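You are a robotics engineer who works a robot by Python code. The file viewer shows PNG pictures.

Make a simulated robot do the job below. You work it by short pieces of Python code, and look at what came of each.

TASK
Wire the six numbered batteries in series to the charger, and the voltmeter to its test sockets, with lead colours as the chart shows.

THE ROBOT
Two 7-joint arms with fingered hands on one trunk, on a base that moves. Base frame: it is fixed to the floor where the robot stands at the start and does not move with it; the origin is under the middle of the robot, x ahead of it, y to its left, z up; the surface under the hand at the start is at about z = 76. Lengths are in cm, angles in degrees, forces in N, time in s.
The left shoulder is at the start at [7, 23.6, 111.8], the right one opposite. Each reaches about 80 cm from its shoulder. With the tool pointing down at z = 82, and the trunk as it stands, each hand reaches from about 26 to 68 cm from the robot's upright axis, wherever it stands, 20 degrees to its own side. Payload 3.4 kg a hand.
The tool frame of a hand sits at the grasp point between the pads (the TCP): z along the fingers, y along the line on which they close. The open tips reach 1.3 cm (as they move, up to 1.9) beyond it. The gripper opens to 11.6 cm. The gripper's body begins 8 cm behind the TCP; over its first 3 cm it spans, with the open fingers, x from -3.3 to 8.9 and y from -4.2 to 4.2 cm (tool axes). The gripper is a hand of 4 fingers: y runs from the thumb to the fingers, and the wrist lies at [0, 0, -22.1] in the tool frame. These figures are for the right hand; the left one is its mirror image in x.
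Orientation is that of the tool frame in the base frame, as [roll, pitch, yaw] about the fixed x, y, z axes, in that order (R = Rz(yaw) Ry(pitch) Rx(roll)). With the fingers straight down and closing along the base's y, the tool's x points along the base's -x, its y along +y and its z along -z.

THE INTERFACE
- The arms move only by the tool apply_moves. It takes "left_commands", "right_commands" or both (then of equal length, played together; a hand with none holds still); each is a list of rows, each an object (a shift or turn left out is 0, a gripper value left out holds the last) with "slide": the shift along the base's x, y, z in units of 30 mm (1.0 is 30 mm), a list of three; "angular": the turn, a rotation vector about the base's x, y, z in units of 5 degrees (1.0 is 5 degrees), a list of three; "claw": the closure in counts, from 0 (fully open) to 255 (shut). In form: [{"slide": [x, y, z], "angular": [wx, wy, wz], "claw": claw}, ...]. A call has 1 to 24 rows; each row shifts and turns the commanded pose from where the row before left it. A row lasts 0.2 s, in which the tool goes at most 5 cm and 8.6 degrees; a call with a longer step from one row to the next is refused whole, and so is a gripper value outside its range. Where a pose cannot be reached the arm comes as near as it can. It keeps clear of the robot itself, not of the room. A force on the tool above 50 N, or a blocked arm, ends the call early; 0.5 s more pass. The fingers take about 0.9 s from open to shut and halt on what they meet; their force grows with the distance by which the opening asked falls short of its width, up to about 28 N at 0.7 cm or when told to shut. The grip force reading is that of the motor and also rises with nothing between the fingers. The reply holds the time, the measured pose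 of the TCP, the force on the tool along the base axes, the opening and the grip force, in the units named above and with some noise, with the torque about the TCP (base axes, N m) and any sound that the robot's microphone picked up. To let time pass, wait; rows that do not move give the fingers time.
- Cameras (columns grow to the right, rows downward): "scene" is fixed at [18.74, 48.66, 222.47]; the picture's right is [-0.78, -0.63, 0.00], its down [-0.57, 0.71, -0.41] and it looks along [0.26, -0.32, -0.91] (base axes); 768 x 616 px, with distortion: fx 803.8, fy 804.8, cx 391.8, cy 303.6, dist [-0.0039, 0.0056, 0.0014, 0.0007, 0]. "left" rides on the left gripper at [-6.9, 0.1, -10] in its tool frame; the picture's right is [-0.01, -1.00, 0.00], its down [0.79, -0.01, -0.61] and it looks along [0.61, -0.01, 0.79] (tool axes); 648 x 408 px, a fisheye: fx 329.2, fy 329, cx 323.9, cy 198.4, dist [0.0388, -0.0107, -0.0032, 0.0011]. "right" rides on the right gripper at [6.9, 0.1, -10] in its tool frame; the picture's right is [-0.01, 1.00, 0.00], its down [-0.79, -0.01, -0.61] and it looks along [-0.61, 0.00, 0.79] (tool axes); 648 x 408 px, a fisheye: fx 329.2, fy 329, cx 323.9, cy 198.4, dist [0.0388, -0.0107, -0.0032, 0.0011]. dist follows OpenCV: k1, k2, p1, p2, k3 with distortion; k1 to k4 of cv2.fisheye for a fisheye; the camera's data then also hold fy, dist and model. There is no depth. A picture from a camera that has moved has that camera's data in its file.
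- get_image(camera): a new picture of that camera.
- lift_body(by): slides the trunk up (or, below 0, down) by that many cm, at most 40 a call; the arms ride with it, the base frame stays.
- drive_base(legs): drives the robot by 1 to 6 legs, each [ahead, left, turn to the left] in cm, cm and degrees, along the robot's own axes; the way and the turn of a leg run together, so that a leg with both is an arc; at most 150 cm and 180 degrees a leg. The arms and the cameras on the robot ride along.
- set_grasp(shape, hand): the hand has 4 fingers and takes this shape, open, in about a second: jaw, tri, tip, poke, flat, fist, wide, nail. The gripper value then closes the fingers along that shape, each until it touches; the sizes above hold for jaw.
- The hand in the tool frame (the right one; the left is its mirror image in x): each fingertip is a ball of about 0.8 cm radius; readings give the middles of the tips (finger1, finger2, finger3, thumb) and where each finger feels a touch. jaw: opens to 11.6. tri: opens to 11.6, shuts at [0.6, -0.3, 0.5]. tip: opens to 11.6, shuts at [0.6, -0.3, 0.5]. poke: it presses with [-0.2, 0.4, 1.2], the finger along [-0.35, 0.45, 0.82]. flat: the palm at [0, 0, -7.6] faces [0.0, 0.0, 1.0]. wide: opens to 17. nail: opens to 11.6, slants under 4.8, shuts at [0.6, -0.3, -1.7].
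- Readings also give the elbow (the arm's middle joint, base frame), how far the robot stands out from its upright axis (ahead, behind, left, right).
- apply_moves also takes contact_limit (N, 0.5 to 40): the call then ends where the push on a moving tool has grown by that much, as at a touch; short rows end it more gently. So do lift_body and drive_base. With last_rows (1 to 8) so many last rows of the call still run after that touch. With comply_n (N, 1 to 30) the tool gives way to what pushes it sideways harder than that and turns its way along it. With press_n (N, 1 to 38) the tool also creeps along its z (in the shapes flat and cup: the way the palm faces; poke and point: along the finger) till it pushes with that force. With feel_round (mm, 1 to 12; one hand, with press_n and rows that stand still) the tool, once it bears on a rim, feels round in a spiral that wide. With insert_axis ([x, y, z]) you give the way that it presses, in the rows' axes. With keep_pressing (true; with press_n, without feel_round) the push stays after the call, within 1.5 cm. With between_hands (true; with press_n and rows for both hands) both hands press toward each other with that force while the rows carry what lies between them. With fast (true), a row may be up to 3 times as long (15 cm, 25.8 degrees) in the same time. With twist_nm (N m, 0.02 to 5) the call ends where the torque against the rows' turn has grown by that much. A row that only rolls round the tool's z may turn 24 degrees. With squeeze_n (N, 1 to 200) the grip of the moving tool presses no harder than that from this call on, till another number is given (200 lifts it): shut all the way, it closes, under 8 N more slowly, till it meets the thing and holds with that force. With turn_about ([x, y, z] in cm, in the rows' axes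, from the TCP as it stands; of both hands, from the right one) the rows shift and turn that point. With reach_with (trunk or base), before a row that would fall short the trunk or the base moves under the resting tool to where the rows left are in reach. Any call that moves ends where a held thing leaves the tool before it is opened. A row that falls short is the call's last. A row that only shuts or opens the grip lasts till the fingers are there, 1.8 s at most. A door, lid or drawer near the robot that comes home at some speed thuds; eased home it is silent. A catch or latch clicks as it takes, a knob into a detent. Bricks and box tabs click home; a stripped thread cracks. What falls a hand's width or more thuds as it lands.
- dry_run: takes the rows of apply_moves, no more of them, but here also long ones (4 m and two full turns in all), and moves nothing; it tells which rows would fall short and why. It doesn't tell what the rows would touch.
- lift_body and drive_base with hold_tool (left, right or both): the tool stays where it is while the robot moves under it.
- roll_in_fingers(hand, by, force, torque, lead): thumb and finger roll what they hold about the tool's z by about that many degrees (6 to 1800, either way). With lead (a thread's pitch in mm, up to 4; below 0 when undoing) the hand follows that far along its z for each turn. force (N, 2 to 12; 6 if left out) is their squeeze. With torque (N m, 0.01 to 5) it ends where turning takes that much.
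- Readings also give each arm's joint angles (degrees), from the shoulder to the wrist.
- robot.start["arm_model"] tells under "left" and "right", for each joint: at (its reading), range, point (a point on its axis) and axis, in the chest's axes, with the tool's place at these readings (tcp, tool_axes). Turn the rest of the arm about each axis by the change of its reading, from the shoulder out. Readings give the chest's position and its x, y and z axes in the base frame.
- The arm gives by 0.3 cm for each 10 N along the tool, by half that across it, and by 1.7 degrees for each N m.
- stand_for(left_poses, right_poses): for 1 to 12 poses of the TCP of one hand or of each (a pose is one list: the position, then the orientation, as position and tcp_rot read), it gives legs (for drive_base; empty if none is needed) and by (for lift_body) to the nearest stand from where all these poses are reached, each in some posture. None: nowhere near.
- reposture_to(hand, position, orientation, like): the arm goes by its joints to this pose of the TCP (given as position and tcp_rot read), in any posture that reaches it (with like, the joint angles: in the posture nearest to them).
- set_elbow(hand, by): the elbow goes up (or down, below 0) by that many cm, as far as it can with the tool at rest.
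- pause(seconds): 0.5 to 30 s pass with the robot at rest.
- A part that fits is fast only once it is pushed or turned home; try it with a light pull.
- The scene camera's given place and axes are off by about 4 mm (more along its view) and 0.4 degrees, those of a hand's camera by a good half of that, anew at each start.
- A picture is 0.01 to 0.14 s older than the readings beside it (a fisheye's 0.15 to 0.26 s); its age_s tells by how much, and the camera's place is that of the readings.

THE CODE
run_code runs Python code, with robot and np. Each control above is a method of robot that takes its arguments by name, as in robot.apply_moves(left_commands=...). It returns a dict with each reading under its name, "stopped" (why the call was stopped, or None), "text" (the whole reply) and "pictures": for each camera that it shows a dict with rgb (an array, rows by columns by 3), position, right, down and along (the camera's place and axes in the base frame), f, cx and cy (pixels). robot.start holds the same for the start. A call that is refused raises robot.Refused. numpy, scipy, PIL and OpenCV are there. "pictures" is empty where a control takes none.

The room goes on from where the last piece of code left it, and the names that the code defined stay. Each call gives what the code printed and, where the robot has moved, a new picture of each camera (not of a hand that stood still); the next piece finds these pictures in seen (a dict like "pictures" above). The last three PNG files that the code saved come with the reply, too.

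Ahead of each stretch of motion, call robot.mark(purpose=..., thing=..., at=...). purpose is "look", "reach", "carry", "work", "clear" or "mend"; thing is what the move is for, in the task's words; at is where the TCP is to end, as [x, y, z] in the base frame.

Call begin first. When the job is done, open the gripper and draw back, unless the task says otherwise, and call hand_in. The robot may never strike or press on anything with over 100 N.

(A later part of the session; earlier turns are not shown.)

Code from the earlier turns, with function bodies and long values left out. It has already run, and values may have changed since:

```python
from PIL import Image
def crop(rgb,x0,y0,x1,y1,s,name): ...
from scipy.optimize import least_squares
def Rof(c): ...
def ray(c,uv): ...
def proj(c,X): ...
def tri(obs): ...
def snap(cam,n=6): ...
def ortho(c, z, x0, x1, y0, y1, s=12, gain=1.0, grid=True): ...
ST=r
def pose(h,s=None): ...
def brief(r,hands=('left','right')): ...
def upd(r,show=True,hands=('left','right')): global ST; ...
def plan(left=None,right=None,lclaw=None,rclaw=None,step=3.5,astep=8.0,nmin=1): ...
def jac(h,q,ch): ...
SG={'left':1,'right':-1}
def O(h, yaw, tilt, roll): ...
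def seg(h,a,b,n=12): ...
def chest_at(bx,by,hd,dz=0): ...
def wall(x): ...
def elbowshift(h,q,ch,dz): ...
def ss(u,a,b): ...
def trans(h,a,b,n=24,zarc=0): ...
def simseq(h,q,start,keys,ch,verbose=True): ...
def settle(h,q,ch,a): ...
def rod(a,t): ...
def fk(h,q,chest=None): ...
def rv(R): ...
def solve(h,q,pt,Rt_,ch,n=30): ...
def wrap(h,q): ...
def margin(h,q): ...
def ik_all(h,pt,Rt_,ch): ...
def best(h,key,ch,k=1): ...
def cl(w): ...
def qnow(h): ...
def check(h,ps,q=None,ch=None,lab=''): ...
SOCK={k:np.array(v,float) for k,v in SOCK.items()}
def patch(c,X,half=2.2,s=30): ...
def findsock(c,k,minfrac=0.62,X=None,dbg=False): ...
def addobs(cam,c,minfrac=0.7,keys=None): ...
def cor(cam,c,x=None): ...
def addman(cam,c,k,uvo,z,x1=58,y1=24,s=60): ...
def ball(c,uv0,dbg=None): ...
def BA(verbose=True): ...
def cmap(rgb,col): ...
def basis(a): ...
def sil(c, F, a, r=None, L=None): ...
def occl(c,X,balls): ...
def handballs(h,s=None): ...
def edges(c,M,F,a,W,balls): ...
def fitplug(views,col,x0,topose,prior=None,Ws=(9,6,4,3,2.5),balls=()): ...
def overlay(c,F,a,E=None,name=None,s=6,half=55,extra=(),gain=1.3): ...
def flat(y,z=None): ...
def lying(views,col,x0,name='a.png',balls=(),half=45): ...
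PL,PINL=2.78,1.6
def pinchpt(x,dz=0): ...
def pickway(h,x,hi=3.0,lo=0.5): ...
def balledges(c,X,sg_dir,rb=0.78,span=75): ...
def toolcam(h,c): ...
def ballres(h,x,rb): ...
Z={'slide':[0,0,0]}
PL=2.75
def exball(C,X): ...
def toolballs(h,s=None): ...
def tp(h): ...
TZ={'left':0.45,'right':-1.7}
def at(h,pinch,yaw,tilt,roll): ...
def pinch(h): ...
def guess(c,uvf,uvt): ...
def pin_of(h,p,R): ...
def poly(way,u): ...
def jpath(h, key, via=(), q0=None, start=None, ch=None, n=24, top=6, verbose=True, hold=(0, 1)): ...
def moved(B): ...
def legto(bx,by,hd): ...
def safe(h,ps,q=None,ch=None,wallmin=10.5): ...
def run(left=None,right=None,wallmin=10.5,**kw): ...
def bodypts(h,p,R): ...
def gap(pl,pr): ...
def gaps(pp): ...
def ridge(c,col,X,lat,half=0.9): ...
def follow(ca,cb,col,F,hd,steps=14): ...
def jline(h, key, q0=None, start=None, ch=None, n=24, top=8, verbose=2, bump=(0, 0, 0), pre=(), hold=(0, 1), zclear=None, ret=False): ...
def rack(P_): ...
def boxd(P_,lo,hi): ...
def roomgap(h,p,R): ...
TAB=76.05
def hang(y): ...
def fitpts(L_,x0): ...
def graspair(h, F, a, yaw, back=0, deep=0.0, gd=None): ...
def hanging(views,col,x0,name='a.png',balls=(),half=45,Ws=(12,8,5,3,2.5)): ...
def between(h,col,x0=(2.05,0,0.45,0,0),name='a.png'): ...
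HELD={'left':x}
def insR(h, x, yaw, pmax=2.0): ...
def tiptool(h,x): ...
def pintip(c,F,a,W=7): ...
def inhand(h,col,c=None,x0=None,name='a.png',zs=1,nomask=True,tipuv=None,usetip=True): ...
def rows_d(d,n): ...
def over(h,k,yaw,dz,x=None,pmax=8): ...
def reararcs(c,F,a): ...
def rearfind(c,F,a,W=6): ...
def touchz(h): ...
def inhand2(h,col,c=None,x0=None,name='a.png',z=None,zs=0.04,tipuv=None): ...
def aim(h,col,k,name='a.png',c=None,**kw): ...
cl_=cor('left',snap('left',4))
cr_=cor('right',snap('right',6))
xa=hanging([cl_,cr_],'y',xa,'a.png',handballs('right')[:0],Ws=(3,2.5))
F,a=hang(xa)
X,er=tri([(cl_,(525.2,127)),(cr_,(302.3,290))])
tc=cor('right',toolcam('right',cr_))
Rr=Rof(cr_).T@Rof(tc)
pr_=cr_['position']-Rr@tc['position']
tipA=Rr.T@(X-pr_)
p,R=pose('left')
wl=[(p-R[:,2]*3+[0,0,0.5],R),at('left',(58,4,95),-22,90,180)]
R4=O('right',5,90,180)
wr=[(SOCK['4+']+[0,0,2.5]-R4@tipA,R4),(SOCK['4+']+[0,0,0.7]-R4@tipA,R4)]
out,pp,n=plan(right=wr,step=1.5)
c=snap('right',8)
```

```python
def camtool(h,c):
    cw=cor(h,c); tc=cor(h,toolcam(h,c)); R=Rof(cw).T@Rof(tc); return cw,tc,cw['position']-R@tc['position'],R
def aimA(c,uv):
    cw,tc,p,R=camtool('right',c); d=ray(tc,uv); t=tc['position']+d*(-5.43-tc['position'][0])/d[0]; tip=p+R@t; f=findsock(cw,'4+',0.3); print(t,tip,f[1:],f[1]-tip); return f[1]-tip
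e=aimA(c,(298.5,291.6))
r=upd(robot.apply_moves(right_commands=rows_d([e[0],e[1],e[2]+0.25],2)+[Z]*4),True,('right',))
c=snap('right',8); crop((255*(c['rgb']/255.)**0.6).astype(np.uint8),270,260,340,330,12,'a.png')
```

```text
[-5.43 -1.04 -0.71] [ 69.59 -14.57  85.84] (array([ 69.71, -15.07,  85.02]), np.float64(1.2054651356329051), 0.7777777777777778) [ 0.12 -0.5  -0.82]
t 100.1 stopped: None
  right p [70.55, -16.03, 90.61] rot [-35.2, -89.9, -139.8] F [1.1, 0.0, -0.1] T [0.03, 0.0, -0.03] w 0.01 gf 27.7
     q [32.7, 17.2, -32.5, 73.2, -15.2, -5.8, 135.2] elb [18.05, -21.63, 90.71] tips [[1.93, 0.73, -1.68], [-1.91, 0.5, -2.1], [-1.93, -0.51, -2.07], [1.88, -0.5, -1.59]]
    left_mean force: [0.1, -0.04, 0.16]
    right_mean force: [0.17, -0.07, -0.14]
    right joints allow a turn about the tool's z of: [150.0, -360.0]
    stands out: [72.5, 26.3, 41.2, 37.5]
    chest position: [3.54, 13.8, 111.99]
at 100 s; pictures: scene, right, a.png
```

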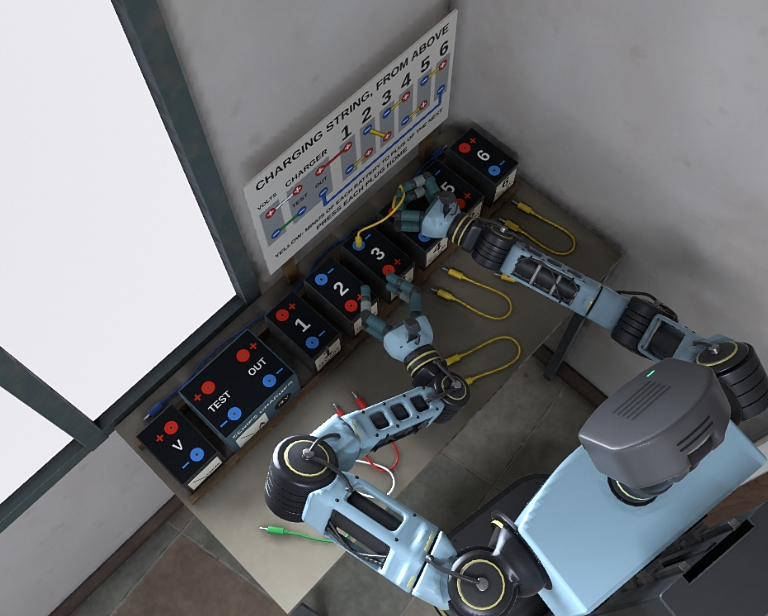

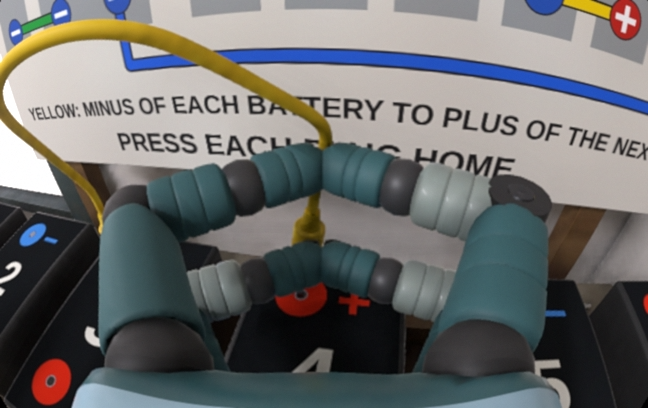

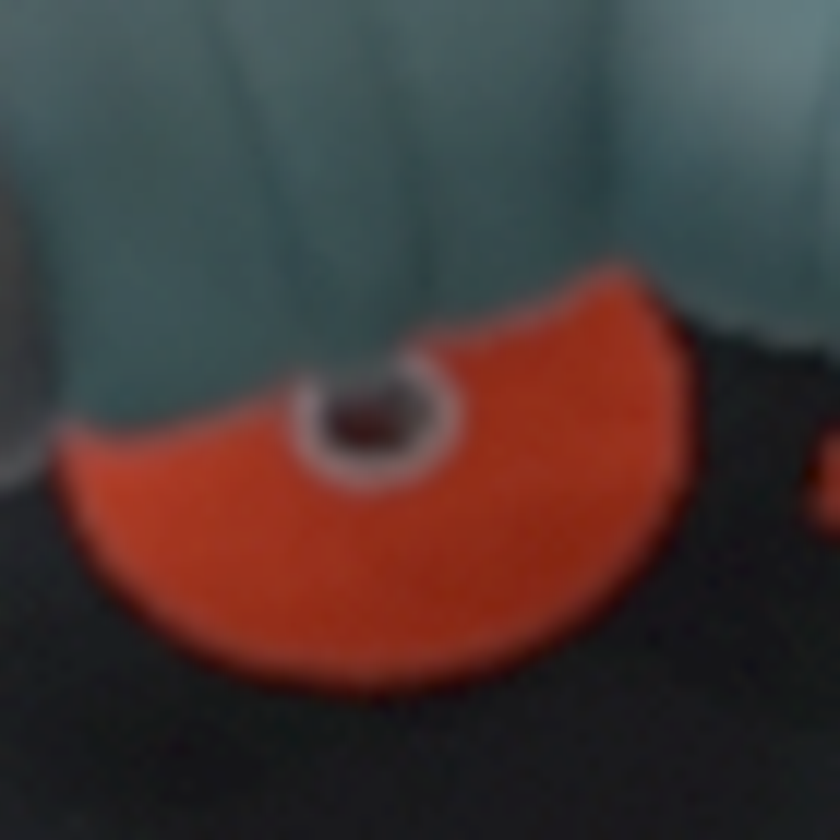

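```python
robot.mark(purpose='work',thing='yellow lead, plug into battery 4 plus',at=(pose('right')[0]+[0,-0.1,-0.9]).round(1).tolist())
z0=pose('right')[0][2]
r=upd(robot.apply_moves(right_commands=rows_d([0,-0.09,-0.1],1)+rows_d([0,0.05,-0.8],5)+[Z]*3,contact_limit=3),True,('right',)); print(z0-pose('right')[0][2])
c=snap('right',8); crop((255*(c['rgb']/255.)**0.6).astype(np.uint8),260,180,380,330,7,'a.png')
S=snap('scene',6); crop((255*(S['rgb']/255.)**0.6).astype(np.uint8),345,170,435,260,10,'b.png')
```

```text
t 101.8 stopped: stopped in row 6 (right hand): the force on the tool changed by as much as was asked; the commanded pose now lies on the row's line, as far along as the tool got
  right p [70.76, -16.29, 90.15] rot [-61.7, -89.9, -113.1] F [-0.4, 1.2, 1.5] T [0.04, 0.03, 0.03] w 0.01 gf 27.6
     q [32.6, 16.5, -32.0, 71.7, -15.4, -4.6, 134.6] elb [18.11, -20.82, 90.87] tips [[1.93, 0.73, -1.68], [-1.91, 0.5, -2.1], [-1.93, -0.51, -2.07], [1.88, -0.5, -1.59]]
    right joints allow a turn about the tool's z of: [150.0, -360.0]
    stands out: [72.6, 26.3, 41.2, 37.2]
    chest position: [3.52, 13.81, 111.99]
    stopped in row 6 (right hand): the force on the tool changed by as much as was asked; the commanded pose now lies on the row's line, as far along as the tool got
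0.45999999999999375
at 102 s; pictures: scene, right, a.png, b.png
```

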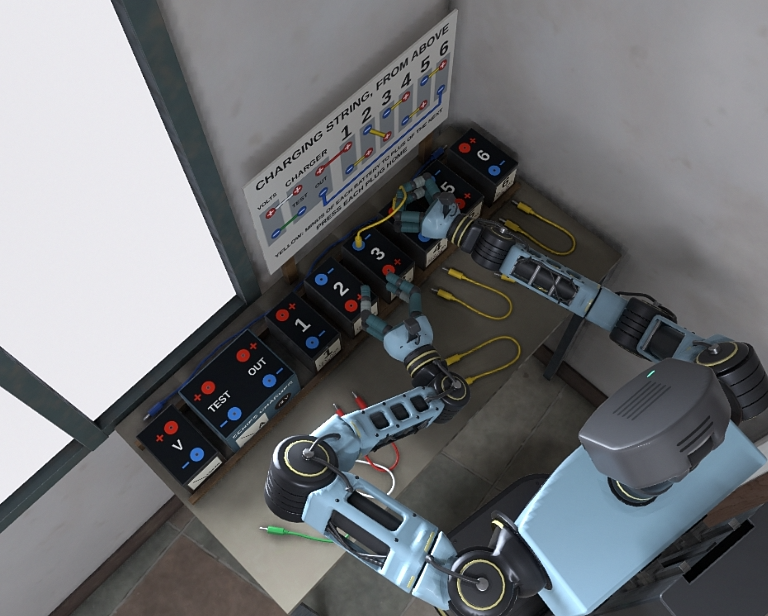

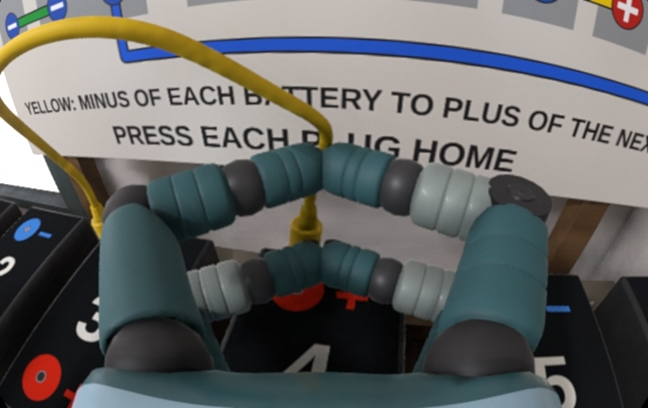

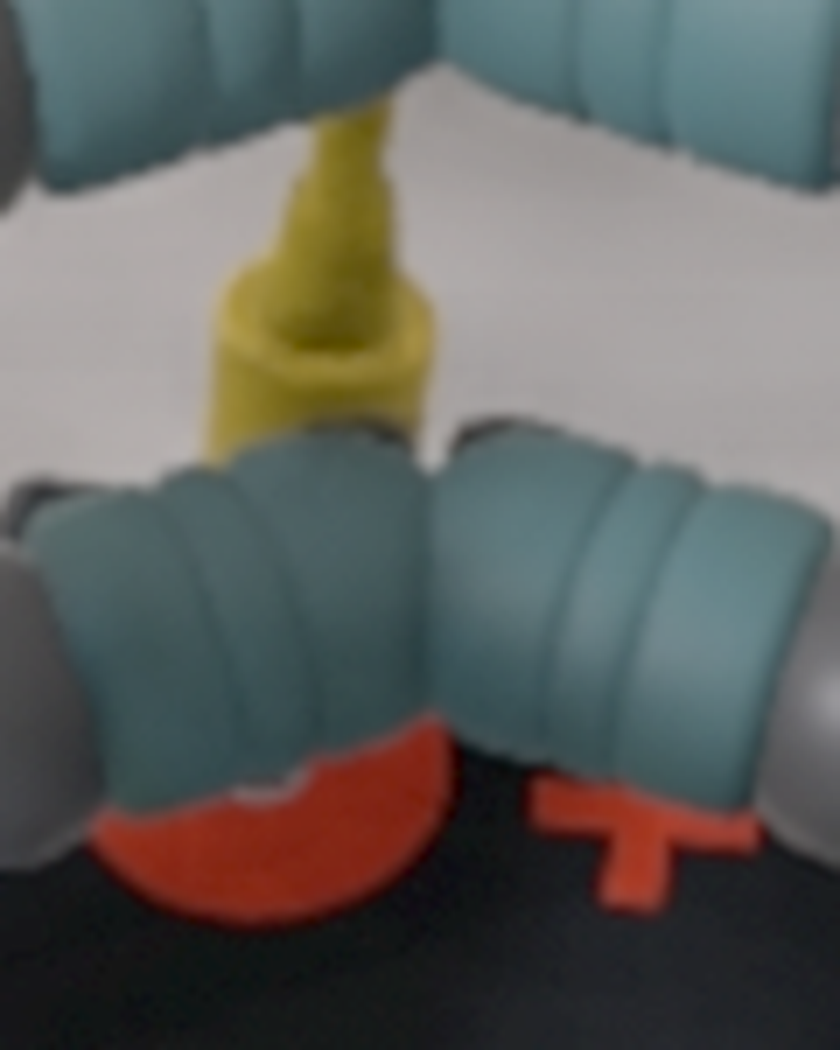

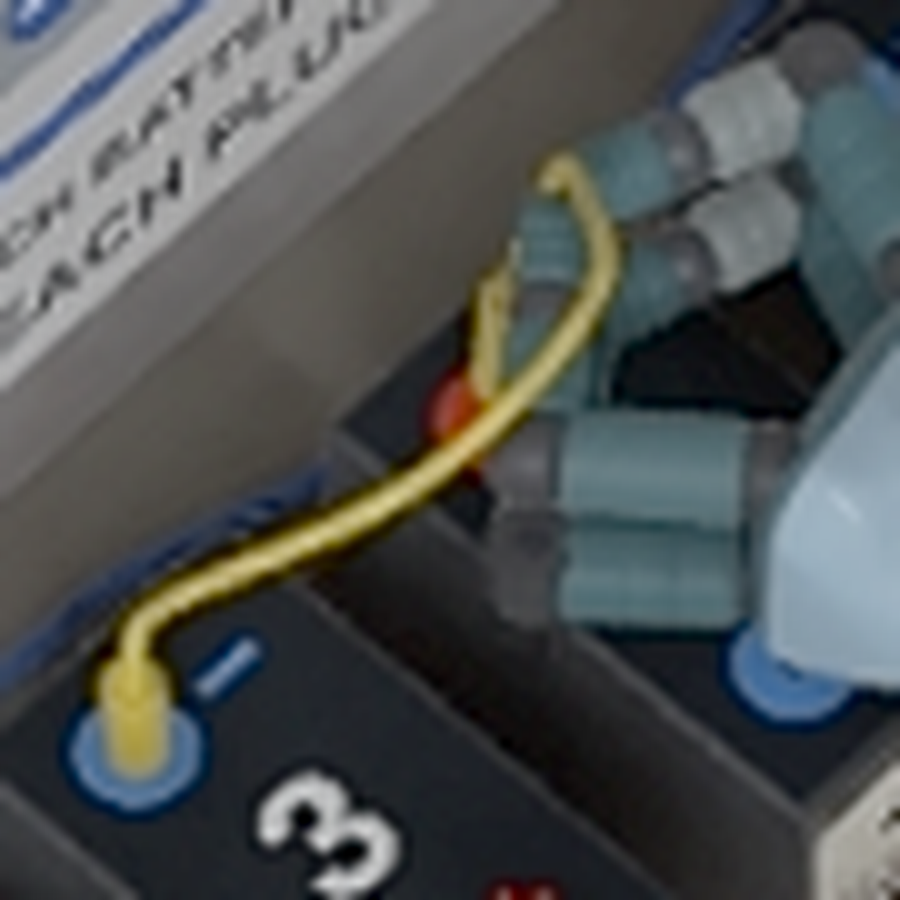

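```python
r=upd(robot.pause(seconds=0.5),False)
c=snap('right',6); cw,tc,p,R=camtool('right',c); f=findsock(cw,'4+',0.25); print(f)
d=ray(cw,(305.6,226.2)); 
for dep in (0.1,0.3,0.5):
    t=SOCK['4+']-[0,0,dep]; s_=least_squares(lambda u:np.linalg.norm(cw['position']+d*u[0]-t)-4.35,[12.]).x[0]; B=cw['position']+d*s_; print(dep,'rear',B,'lean',B-t,'rear in tool',R.T@(B-p))
print('upper pinch',p+R@np.array([1.9,0.1,-1.2]))
```

```text
(array([297.15, 288.07]), array([ 69.63, -15.23,  85.02]), np.float64(1.1928035157901573), 0.5)
0.1 rear [ 69.3  -15.85  89.16] lean [-0.48 -0.81  4.25] rear in tool [-0.9  -0.49 -1.17]
0.3 rear [ 69.49 -15.82  88.99] lean [-0.28 -0.78  4.27] rear in tool [-1.08 -0.5  -0.98]
0.5 rear [ 69.7  -15.78  88.8 ] lean [-0.08 -0.74  4.29] rear in tool [-1.26 -0.52 -0.77]
upper pinch [ 69.32 -16.45  91.96]
at 102 s; pictures: scene, right
```

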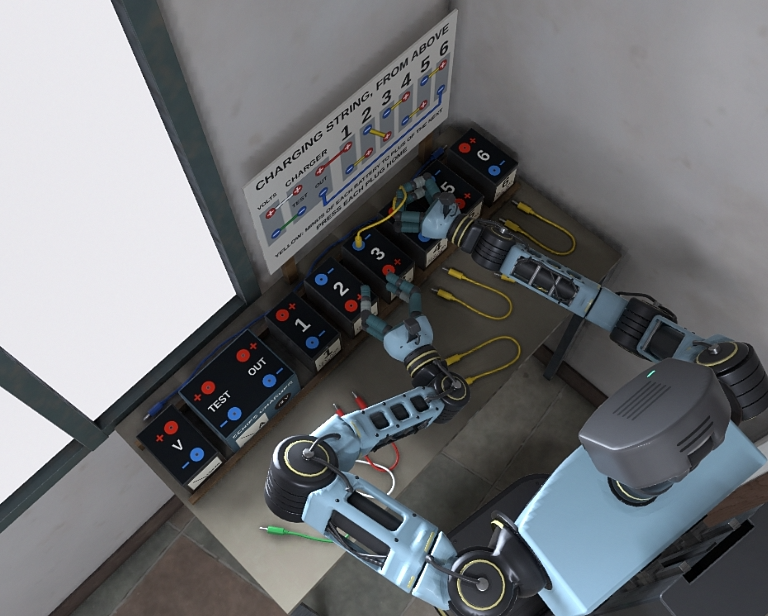

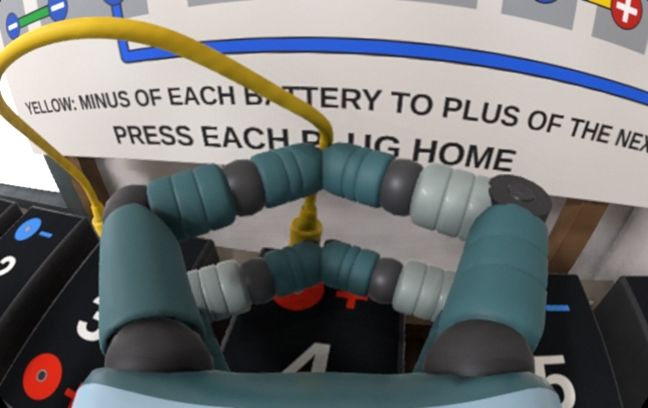

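```python
z0=pose('right')[0][2]
r=upd(robot.apply_moves(right_commands=rows_d([0.15,1.1,-0.1],4)+rows_d([0,0,-0.45],3)+[Z]*3,contact_limit=5),True,('right',)); print(z0-pose('right')[0][2])
c=snap('right',8); crop((255*(c['rgb']/255.)**0.6).astype(np.uint8),260,180,380,330,7,'a.png')
```

```text
t 104.7 stopped: stopped in row 9 (right hand): the force on the tool changed by as much as was asked; the commanded pose now lies on the row's line, as far along as the tool got
  right p [70.78, -15.16, 89.71] rot [-165.3, -89.9, -9.6] F [-1.4, -1.1, 1.8] T [-0.01, 0.04, -0.01] w 0.01 gf 27.8
     q [31.9, 14.5, -31.1, 71.4, -16.3, -4.9, 133.3] elb [17.98, -20.36, 90.62] tips [[1.93, 0.73, -1.68], [-1.91, 0.5, -2.1], [-1.93, -0.51, -2.07], [1.88, -0.5, -1.59]]
    left_mean force: [0.65, -0.48, 0.83]
    right_mean force: [-0.55, -1.25, 6.1]
    right joints allow a turn about the tool's z of: [150.0, -360.0]
    stands out: [72.4, 26.3, 41.2, 36.2]
    chest position: [3.36, 13.69, 112.03]
    stopped in row 9 (right hand): the force on the tool changed by as much as was asked; the commanded pose now lies on the row's line, as far along as the tool got
0.44000000000001194
at 105 s; pictures: scene, right, a.png
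```

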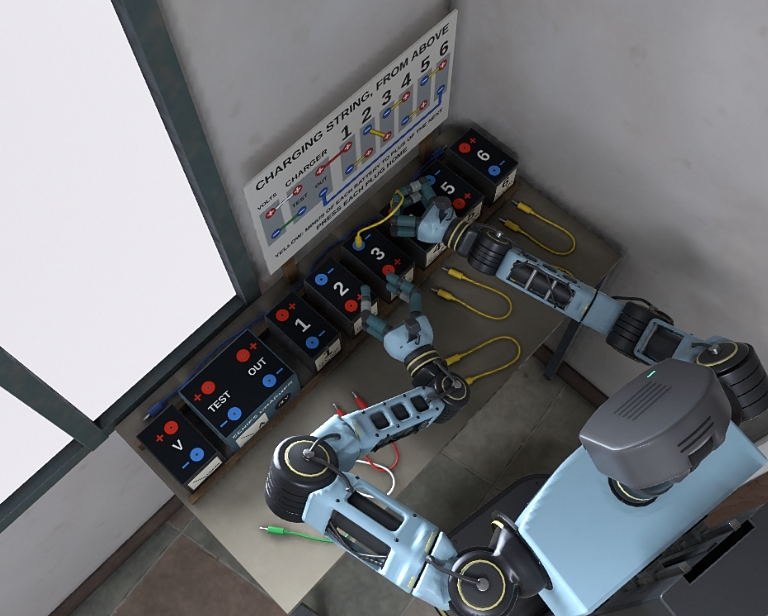

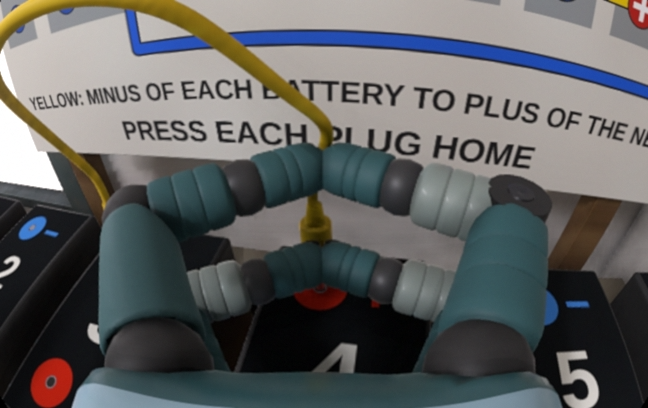

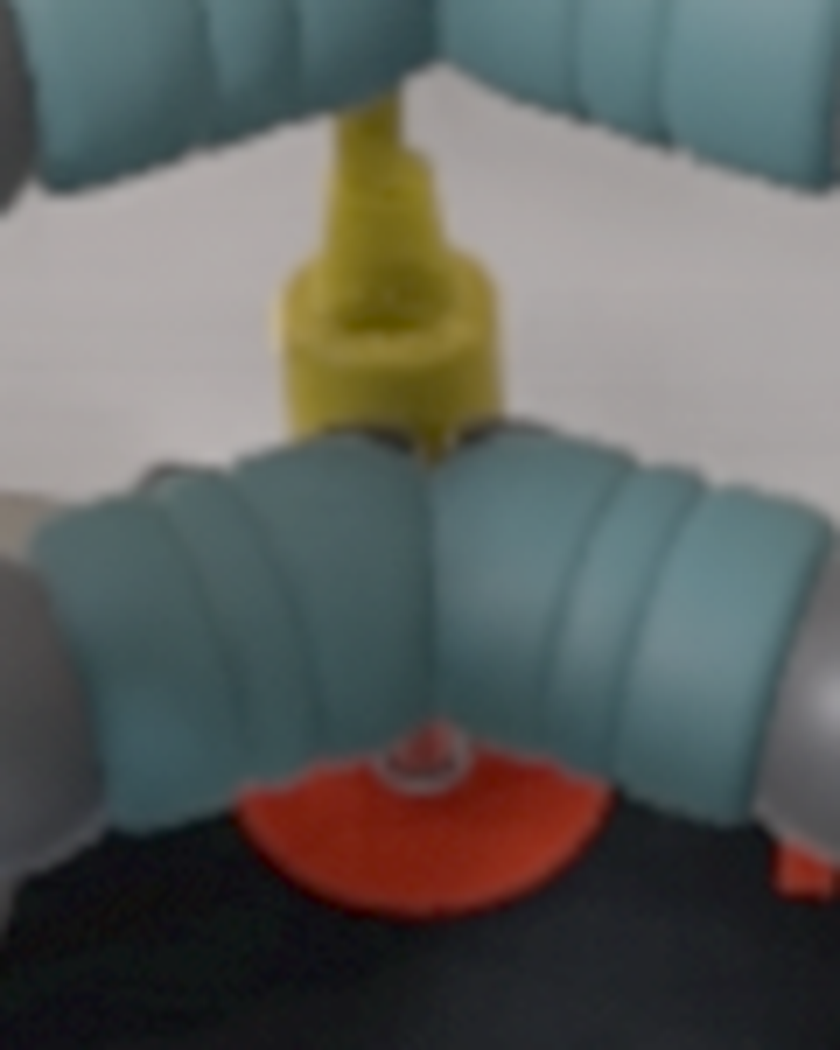

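```python
robot.mark(purpose='mend',thing='yellow lead, new grip on the plug in battery 4 plus',at=[69.3,-15.1,91.6])
upd(robot.apply_moves(right_commands=[{'claw':cl(3.0)}],squeeze_n=15),False)
upd(robot.set_grasp(shape='tip',hand='right'),False); TZ['right']=0.45
c=snap('right',4); cw=cor('right',c)
xa=hanging([cw],'y',[*SOCK['4+'][:2],86.1,0,0],'a.png',handballs('right'))
```

```text
hanging face [ 69.75 -15.18  85.91] lean [ 0.3 -0. ] n [34] rms 0.39
at 107 s; pictures: scene, right, a.png
```

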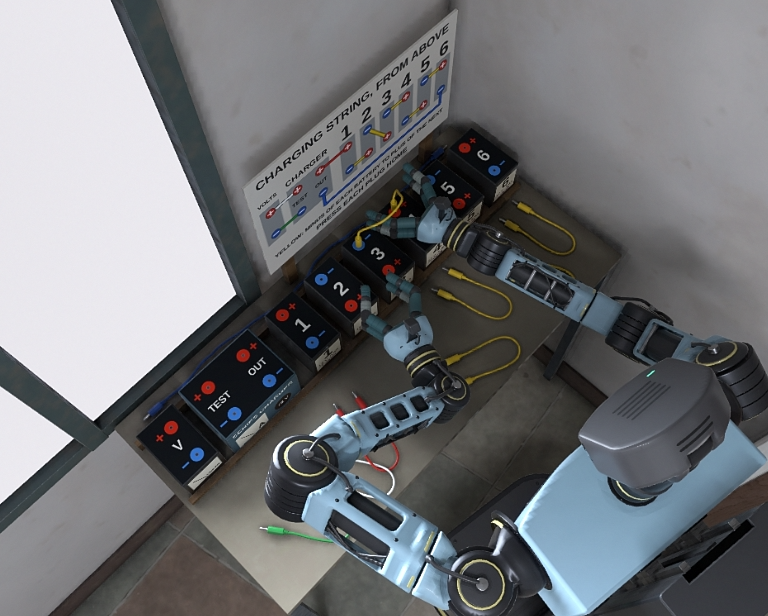

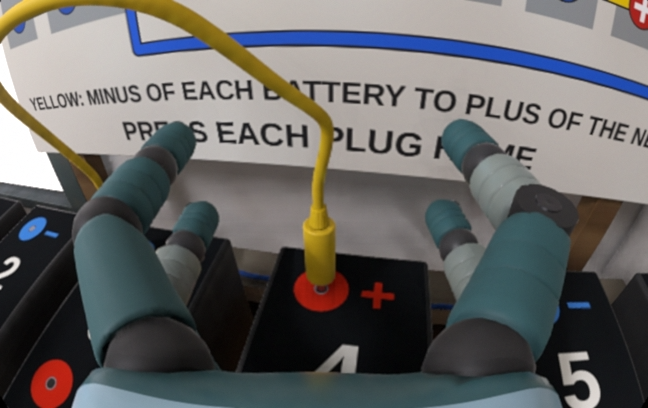

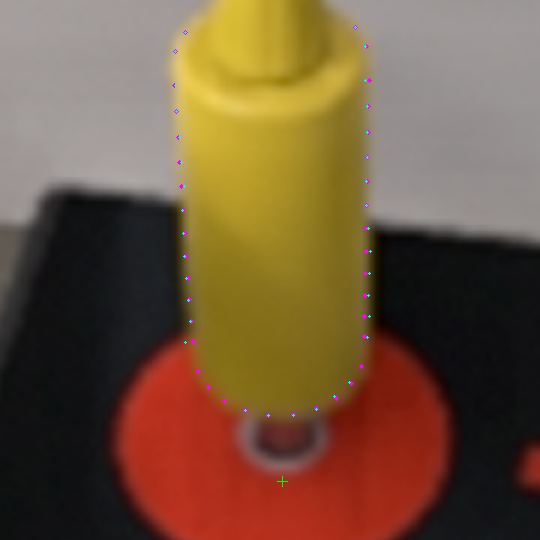

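```python
def cmap(rgb,col):
    im=rgb.astype(float); r,g,b=im[...,0],im[...,1],im[...,2]
    return {'y':g-b-0.25*np.maximum(r-1.4*g,0),'r':r-(g+b)/2,'g':g-np.maximum(r,b),'b':b-(r+g)/2-np.maximum(g-r,0)*0.5,'w':np.minimum(np.minimum(r,g),b)}[col]
GD=3.62
x=between('right','y',(1.9,0,-0.6,0,0),None)
def servo(h,x,claw=None,zt=0.47,n=None,still=3):
    F,a=tp(h)(x); d=pose(h)[1]@(F-a*GD-np.array([1.9*SG[h],0,zt])); n=n or int(np.ceil(np.linalg.norm(d)/1.0))
    rows=[dict(r_) for r_ in rows_d(d,n)]
    if claw is not None: rows[0]['claw']=claw
    print('servo',d); return upd(robot.apply_moves(**{h+'_commands':rows+[Z]*still}),False)
servo('right',x,cl(2.2))
x=between('right','y',(GD,0,0.47,0,0))
```

```text
right between fingers: d 1.90 y -0.02 z -0.98 yaw 0.5 pitch -0.8 n 38 rms 0.27
servo [-1.42 -0.1   1.72]
right between fingers: d 3.80 y 0.03 z 0.63 yaw 0.5 pitch -1.6 n 38 rms 0.32
at 109 s; pictures: scene, right, a.png
```

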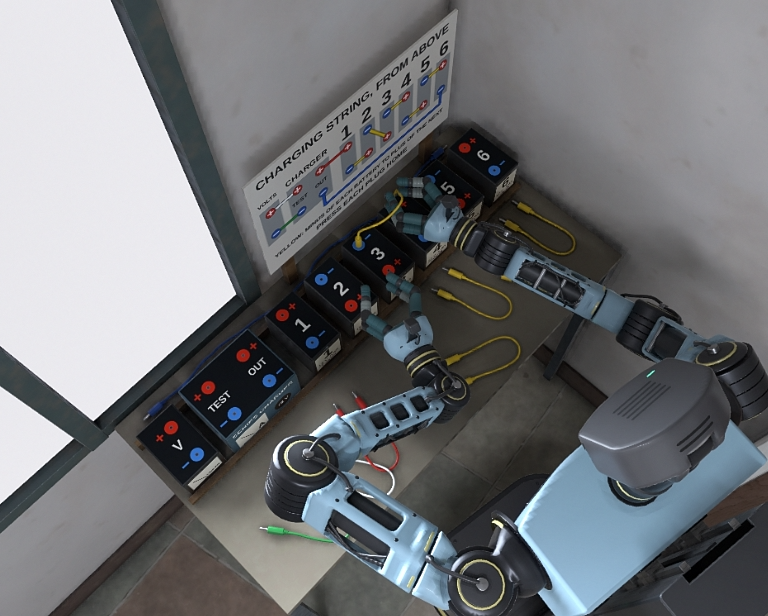

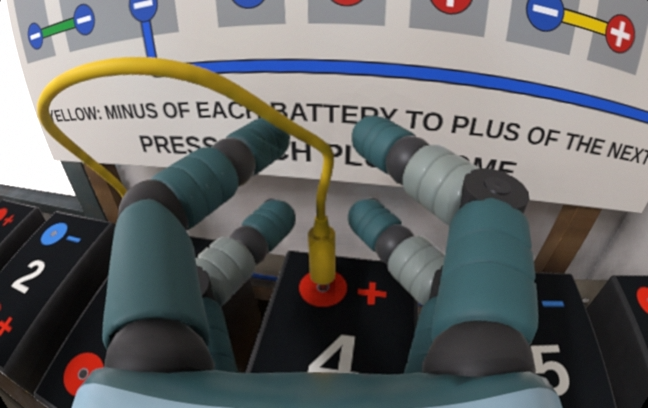

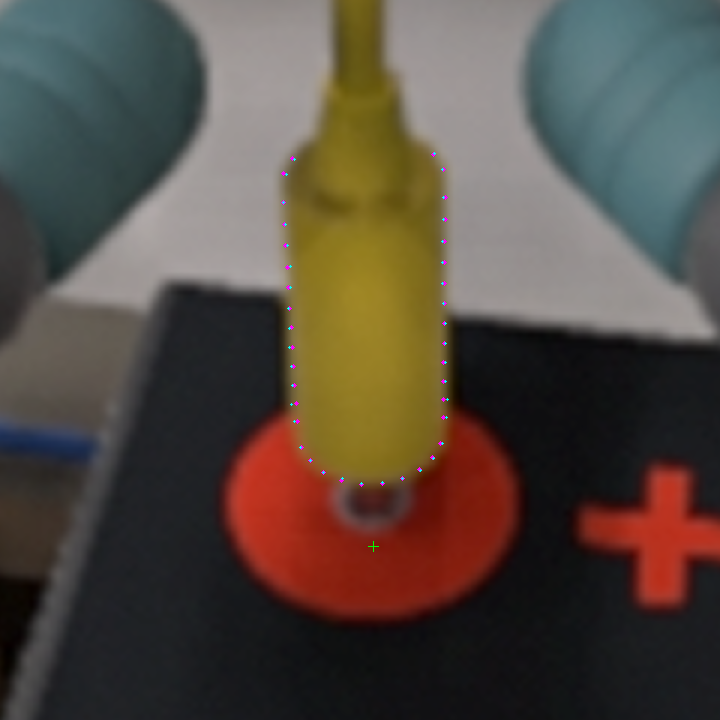

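```python
def socktool(h,k,c=None):
    c=c or snap(h,4); cw,tc,p,R=camtool(h,c); f=findsock(cw,k,0.3); return R.T@(f[1]-p),f,R
st,f,R=socktool('right','4+'); print(st,f[1:])
d=R@np.array([0,st[1],(st[2]+0.63)/2-0.47]); print(d)
rows=[{'slide':(d/3).tolist()},{'claw':255},Z,Z,Z]
r=upd(robot.apply_moves(right_commands=rows,squeeze_n=15),True,('right',))
def sounds(r): return [l for l in r['text'].split('\n') if l.startswith('heard')]
robot.mark(purpose='work',thing='yellow lead, press plug home in battery 4 plus',at=(pose('right')[0]+[0,0,-1.3]).round(1).tolist())
z0=pose('right')[0][2]
r=upd(robot.apply_moves(right_commands=rows_d([0,0,-1.9],9)+[Z]*2,contact_limit=22),True,('right',)); print(z0-pose('right')[0][2])
HELD['right']=np.array([3.4,0,0.47,0,0]); e,a=aim('right','y','4+')
```

```text
[-6.43  0.05  0.36] (array([ 69.58, -15.35,  85.02]), np.float64(1.2133443526152092), 0.8055555555555556)
[ 0.03 -0.05 -0.  ]
t 111.3 stopped: None
  right p [69.59, -15.28, 91.68] rot [-29.8, -89.9, -145.2] F [0.7, -0.1, 1.0] T [-0.02, -0.02, 0.01] w 0.01 gf 8.0
     q [30.8, 18.4, -32.6, 78.4, -13.7, -9.0, 133.8] elb [17.06, -21.56, 90.53] tips [[1.91, 0.86, 0.55], [-1.91, 0.88, 0.48], [-1.87, -0.98, 0.57], [1.89, -0.42, 0.47]]
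    left_mean force: [0.18, -0.1, 0.0]
    right_mean force: [-0.22, 0.05, 0.17]
    right_touch: [-, [-2.17, 0.31, 0.64], [-2.14, -0.21, 0.64], -]
    right joints allow a turn about the tool's z of: [140.0, -360.0]
    stands out: [73.6, 26.3, 41.2, 38.1]
    chest position: [3.4, 13.8, 112.06]
t 113.7 stopped: None
  right p [69.33, -15.21, 90.4] rot [7.7, -89.1, 177.7] F [-1.7, -0.4, 18.9] T [-0.02, -0.08, -0.01] w 0.01 gf 15.2
     q [29.3, 15.9, -30.2, 75.5, -15.6, -5.3, 132.3] elb [16.99, -20.52, 90.08] tips [[1.83, 0.7, 0.6], [-1.9, 0.69, 0.58], [-1.87, -0.98, 0.57], [1.79, -0.31, 0.5]]
    left_mean force: [-0.32, 0.32, -0.2]
    right_mean force: [-0.94, -0.64, 18.68]
    right_touch: [-, [-1.89, 0.26, 0.48], [-1.97, -0.33, 0.63], -]
    right joints allow a turn about the tool's z of: [150.0, -360.0]
    stands out: [73.3, 26.3, 41.2, 36.9]
    chest position: [3.04, 13.79, 112.06]
    heard: snap
1.2800000000000011
right in hand: d 3.28 y 0.04 z 0.54 yaw 0.0 pitch -5.7 tip [-6.75  0.04  0.05] (outline only [-6.49  0.07 -0.3 ] ) n 29 rms 0.30 rear shift 4.4 q 0.25 pin off [-3.  -2.5] q 1.7
tip [ 69.49 -15.22  83.57] axis [-0.08 -0.01 -1.  ] socket seen (array([ 69.78, -15.16,  85.02]), 1.22, 0.83) map [ 69.77 -15.04  85.02] => socket-tip [0.28 0.06 1.44]
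at 114 s; pictures: scene, right, left, a.png
```

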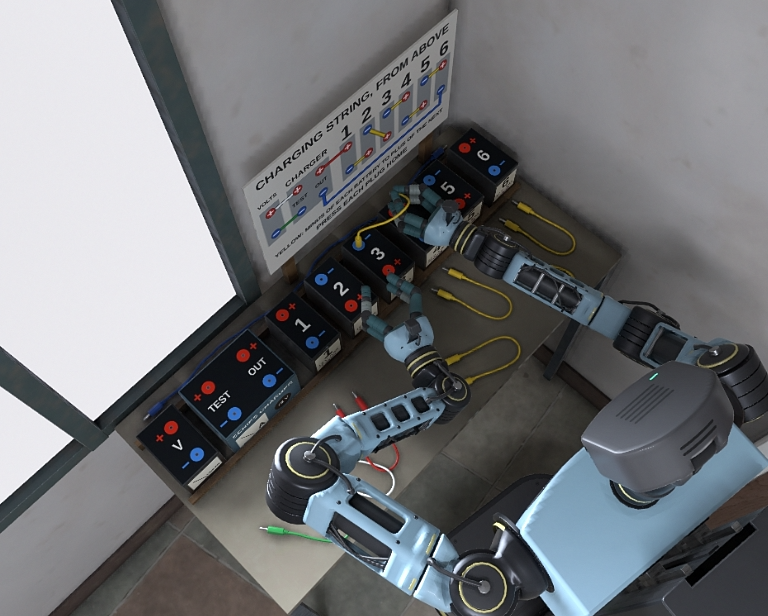

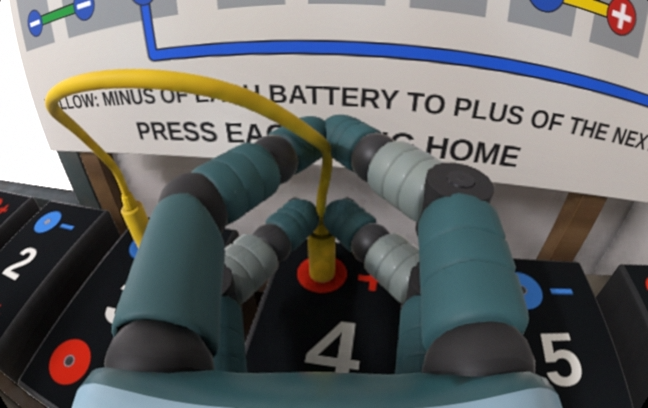

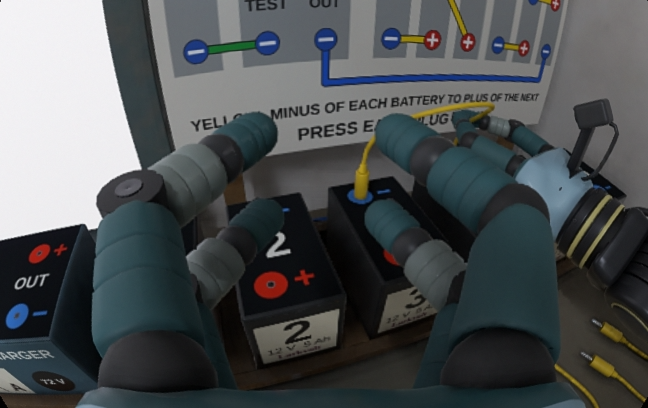

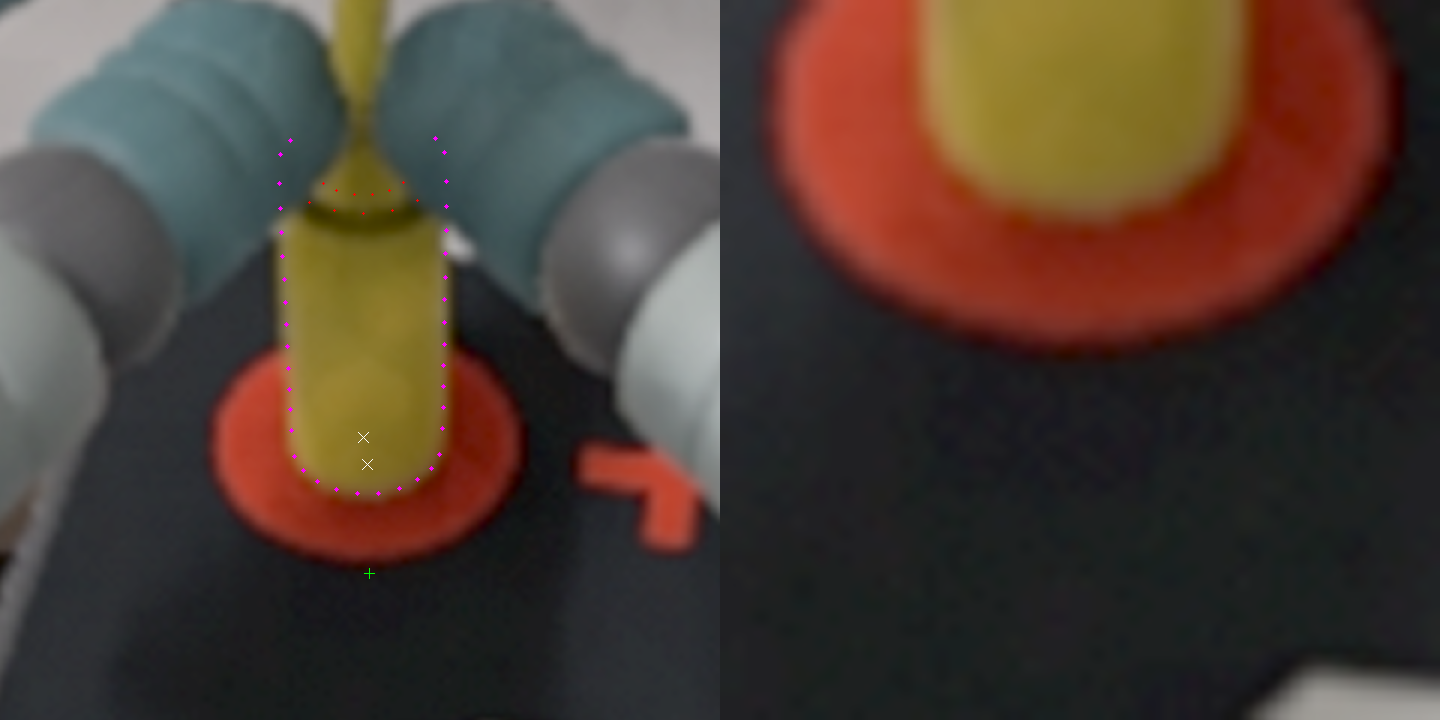

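```python
def tug(h,k,f0=None):
    f0=f0 or ST[h+'_ft_force'][2]; up=0.058*f0+0.25
    r=upd(robot.apply_moves(**{h+'_commands':rows_d([0,0,up],3)+[Z]*3}),False); print('light pull: force',r[h+'_ft_force'],r.get(h+'_mean force'),sounds(r))
    return seated(h,k)
def seated(h,k,col=None,name='s.png'):
    c=snap(h,4); cw=cor(h,c); f=findsock(cw,k,0.3); Xs=f[1] if f else SOCK[k]; col=col or COL
    x,E,s=fitplug([cw],col,[0.05],lambda y:(Xs+[0,0,y[0]],np.array([0,0,-1.])),balls=handballs(h),Ws=(9,6,4,3))
    print(k,'gap under the plug %.2f cm'%x[0],'n',len(E[0][0])); overlay(cw,Xs+[0,0,x[0]],np.array([0,0,-1.]),E[0],name,half=50,gain=1.6); return x[0]
COL='y'; tug('right','4+')
robot.mark(purpose='clear',thing='yellow lead, plug in battery 4 plus',at=[58,-16,95])
upd(robot.apply_moves(right_commands=[{'claw':cl(3.0)}]),False)
p,R=pose('right'); r=run(right=[(p-R[:,2]*5+[0,0,0.3],R),(p-R[:,2]*9+[0,0,2],R)],show=False,step=2.5)
S=snap('scene',6); cs_=cor('scene',S); Image.fromarray(ortho(cs_,TAB+0.6,30,80,-45,55,14,1.4)).save('a.png'); brief(r)
```

```text
light pull: force [-1.8, 1.5, 0.5] [-2.69, 1.59, 0.33] []
4+ gap under the plug 0.05 cm n 33
 right q [ 14  30 -28 105 -12 -17 134] elb [  9. -25.  89.] elb zmin 89 wall(elb,wrist) 15.9 25.5 wrist zmin 91 margin 38 err 0.0 dq 7
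t 117.5 stopped: None
  left p [57.67, 4.18, 96.91] rot [74.9, 89.8, 52.5] F [-0.5, 0.5, 0.7] T [-0.02, -0.01, -0.01] w 3.28 gf 0.1
     q [92.9, 27.7, -122.3, 119.5, -15.5, -87.6, -152.1] elb [43.28, 38.58, 111.82] tips [[-1.88, 2.39, 0.57], [1.92, 2.43, 0.53], [1.92, -2.39, 0.52], [-1.84, -2.48, 0.52]]
  right p [60.48, -16.14, 92.91] rot [-112.4, -90.0, -62.6] F [0.1, 0.3, -0.1] T [0.0, 0.01, 0.0] w 2.97 gf 0.1
     q [14.4, 30.6, -27.9, 104.6, -12.8, -16.5, 135.8] elb [8.74, -25.63, 89.3] tips [[1.93, 2.34, 0.58], [-1.91, 2.32, 0.5], [-1.86, -2.28, 0.6], [1.88, -2.37, 0.42]]
    right joints allow a turn about the tool's z of: [130.0, -360.0]
    stands out: [65.4, 26.3, 41.2, 43.9]
    chest position: [3.35, 13.78, 112.17]
at 118 s; pictures: scene, right, left, s.png, a.png
```

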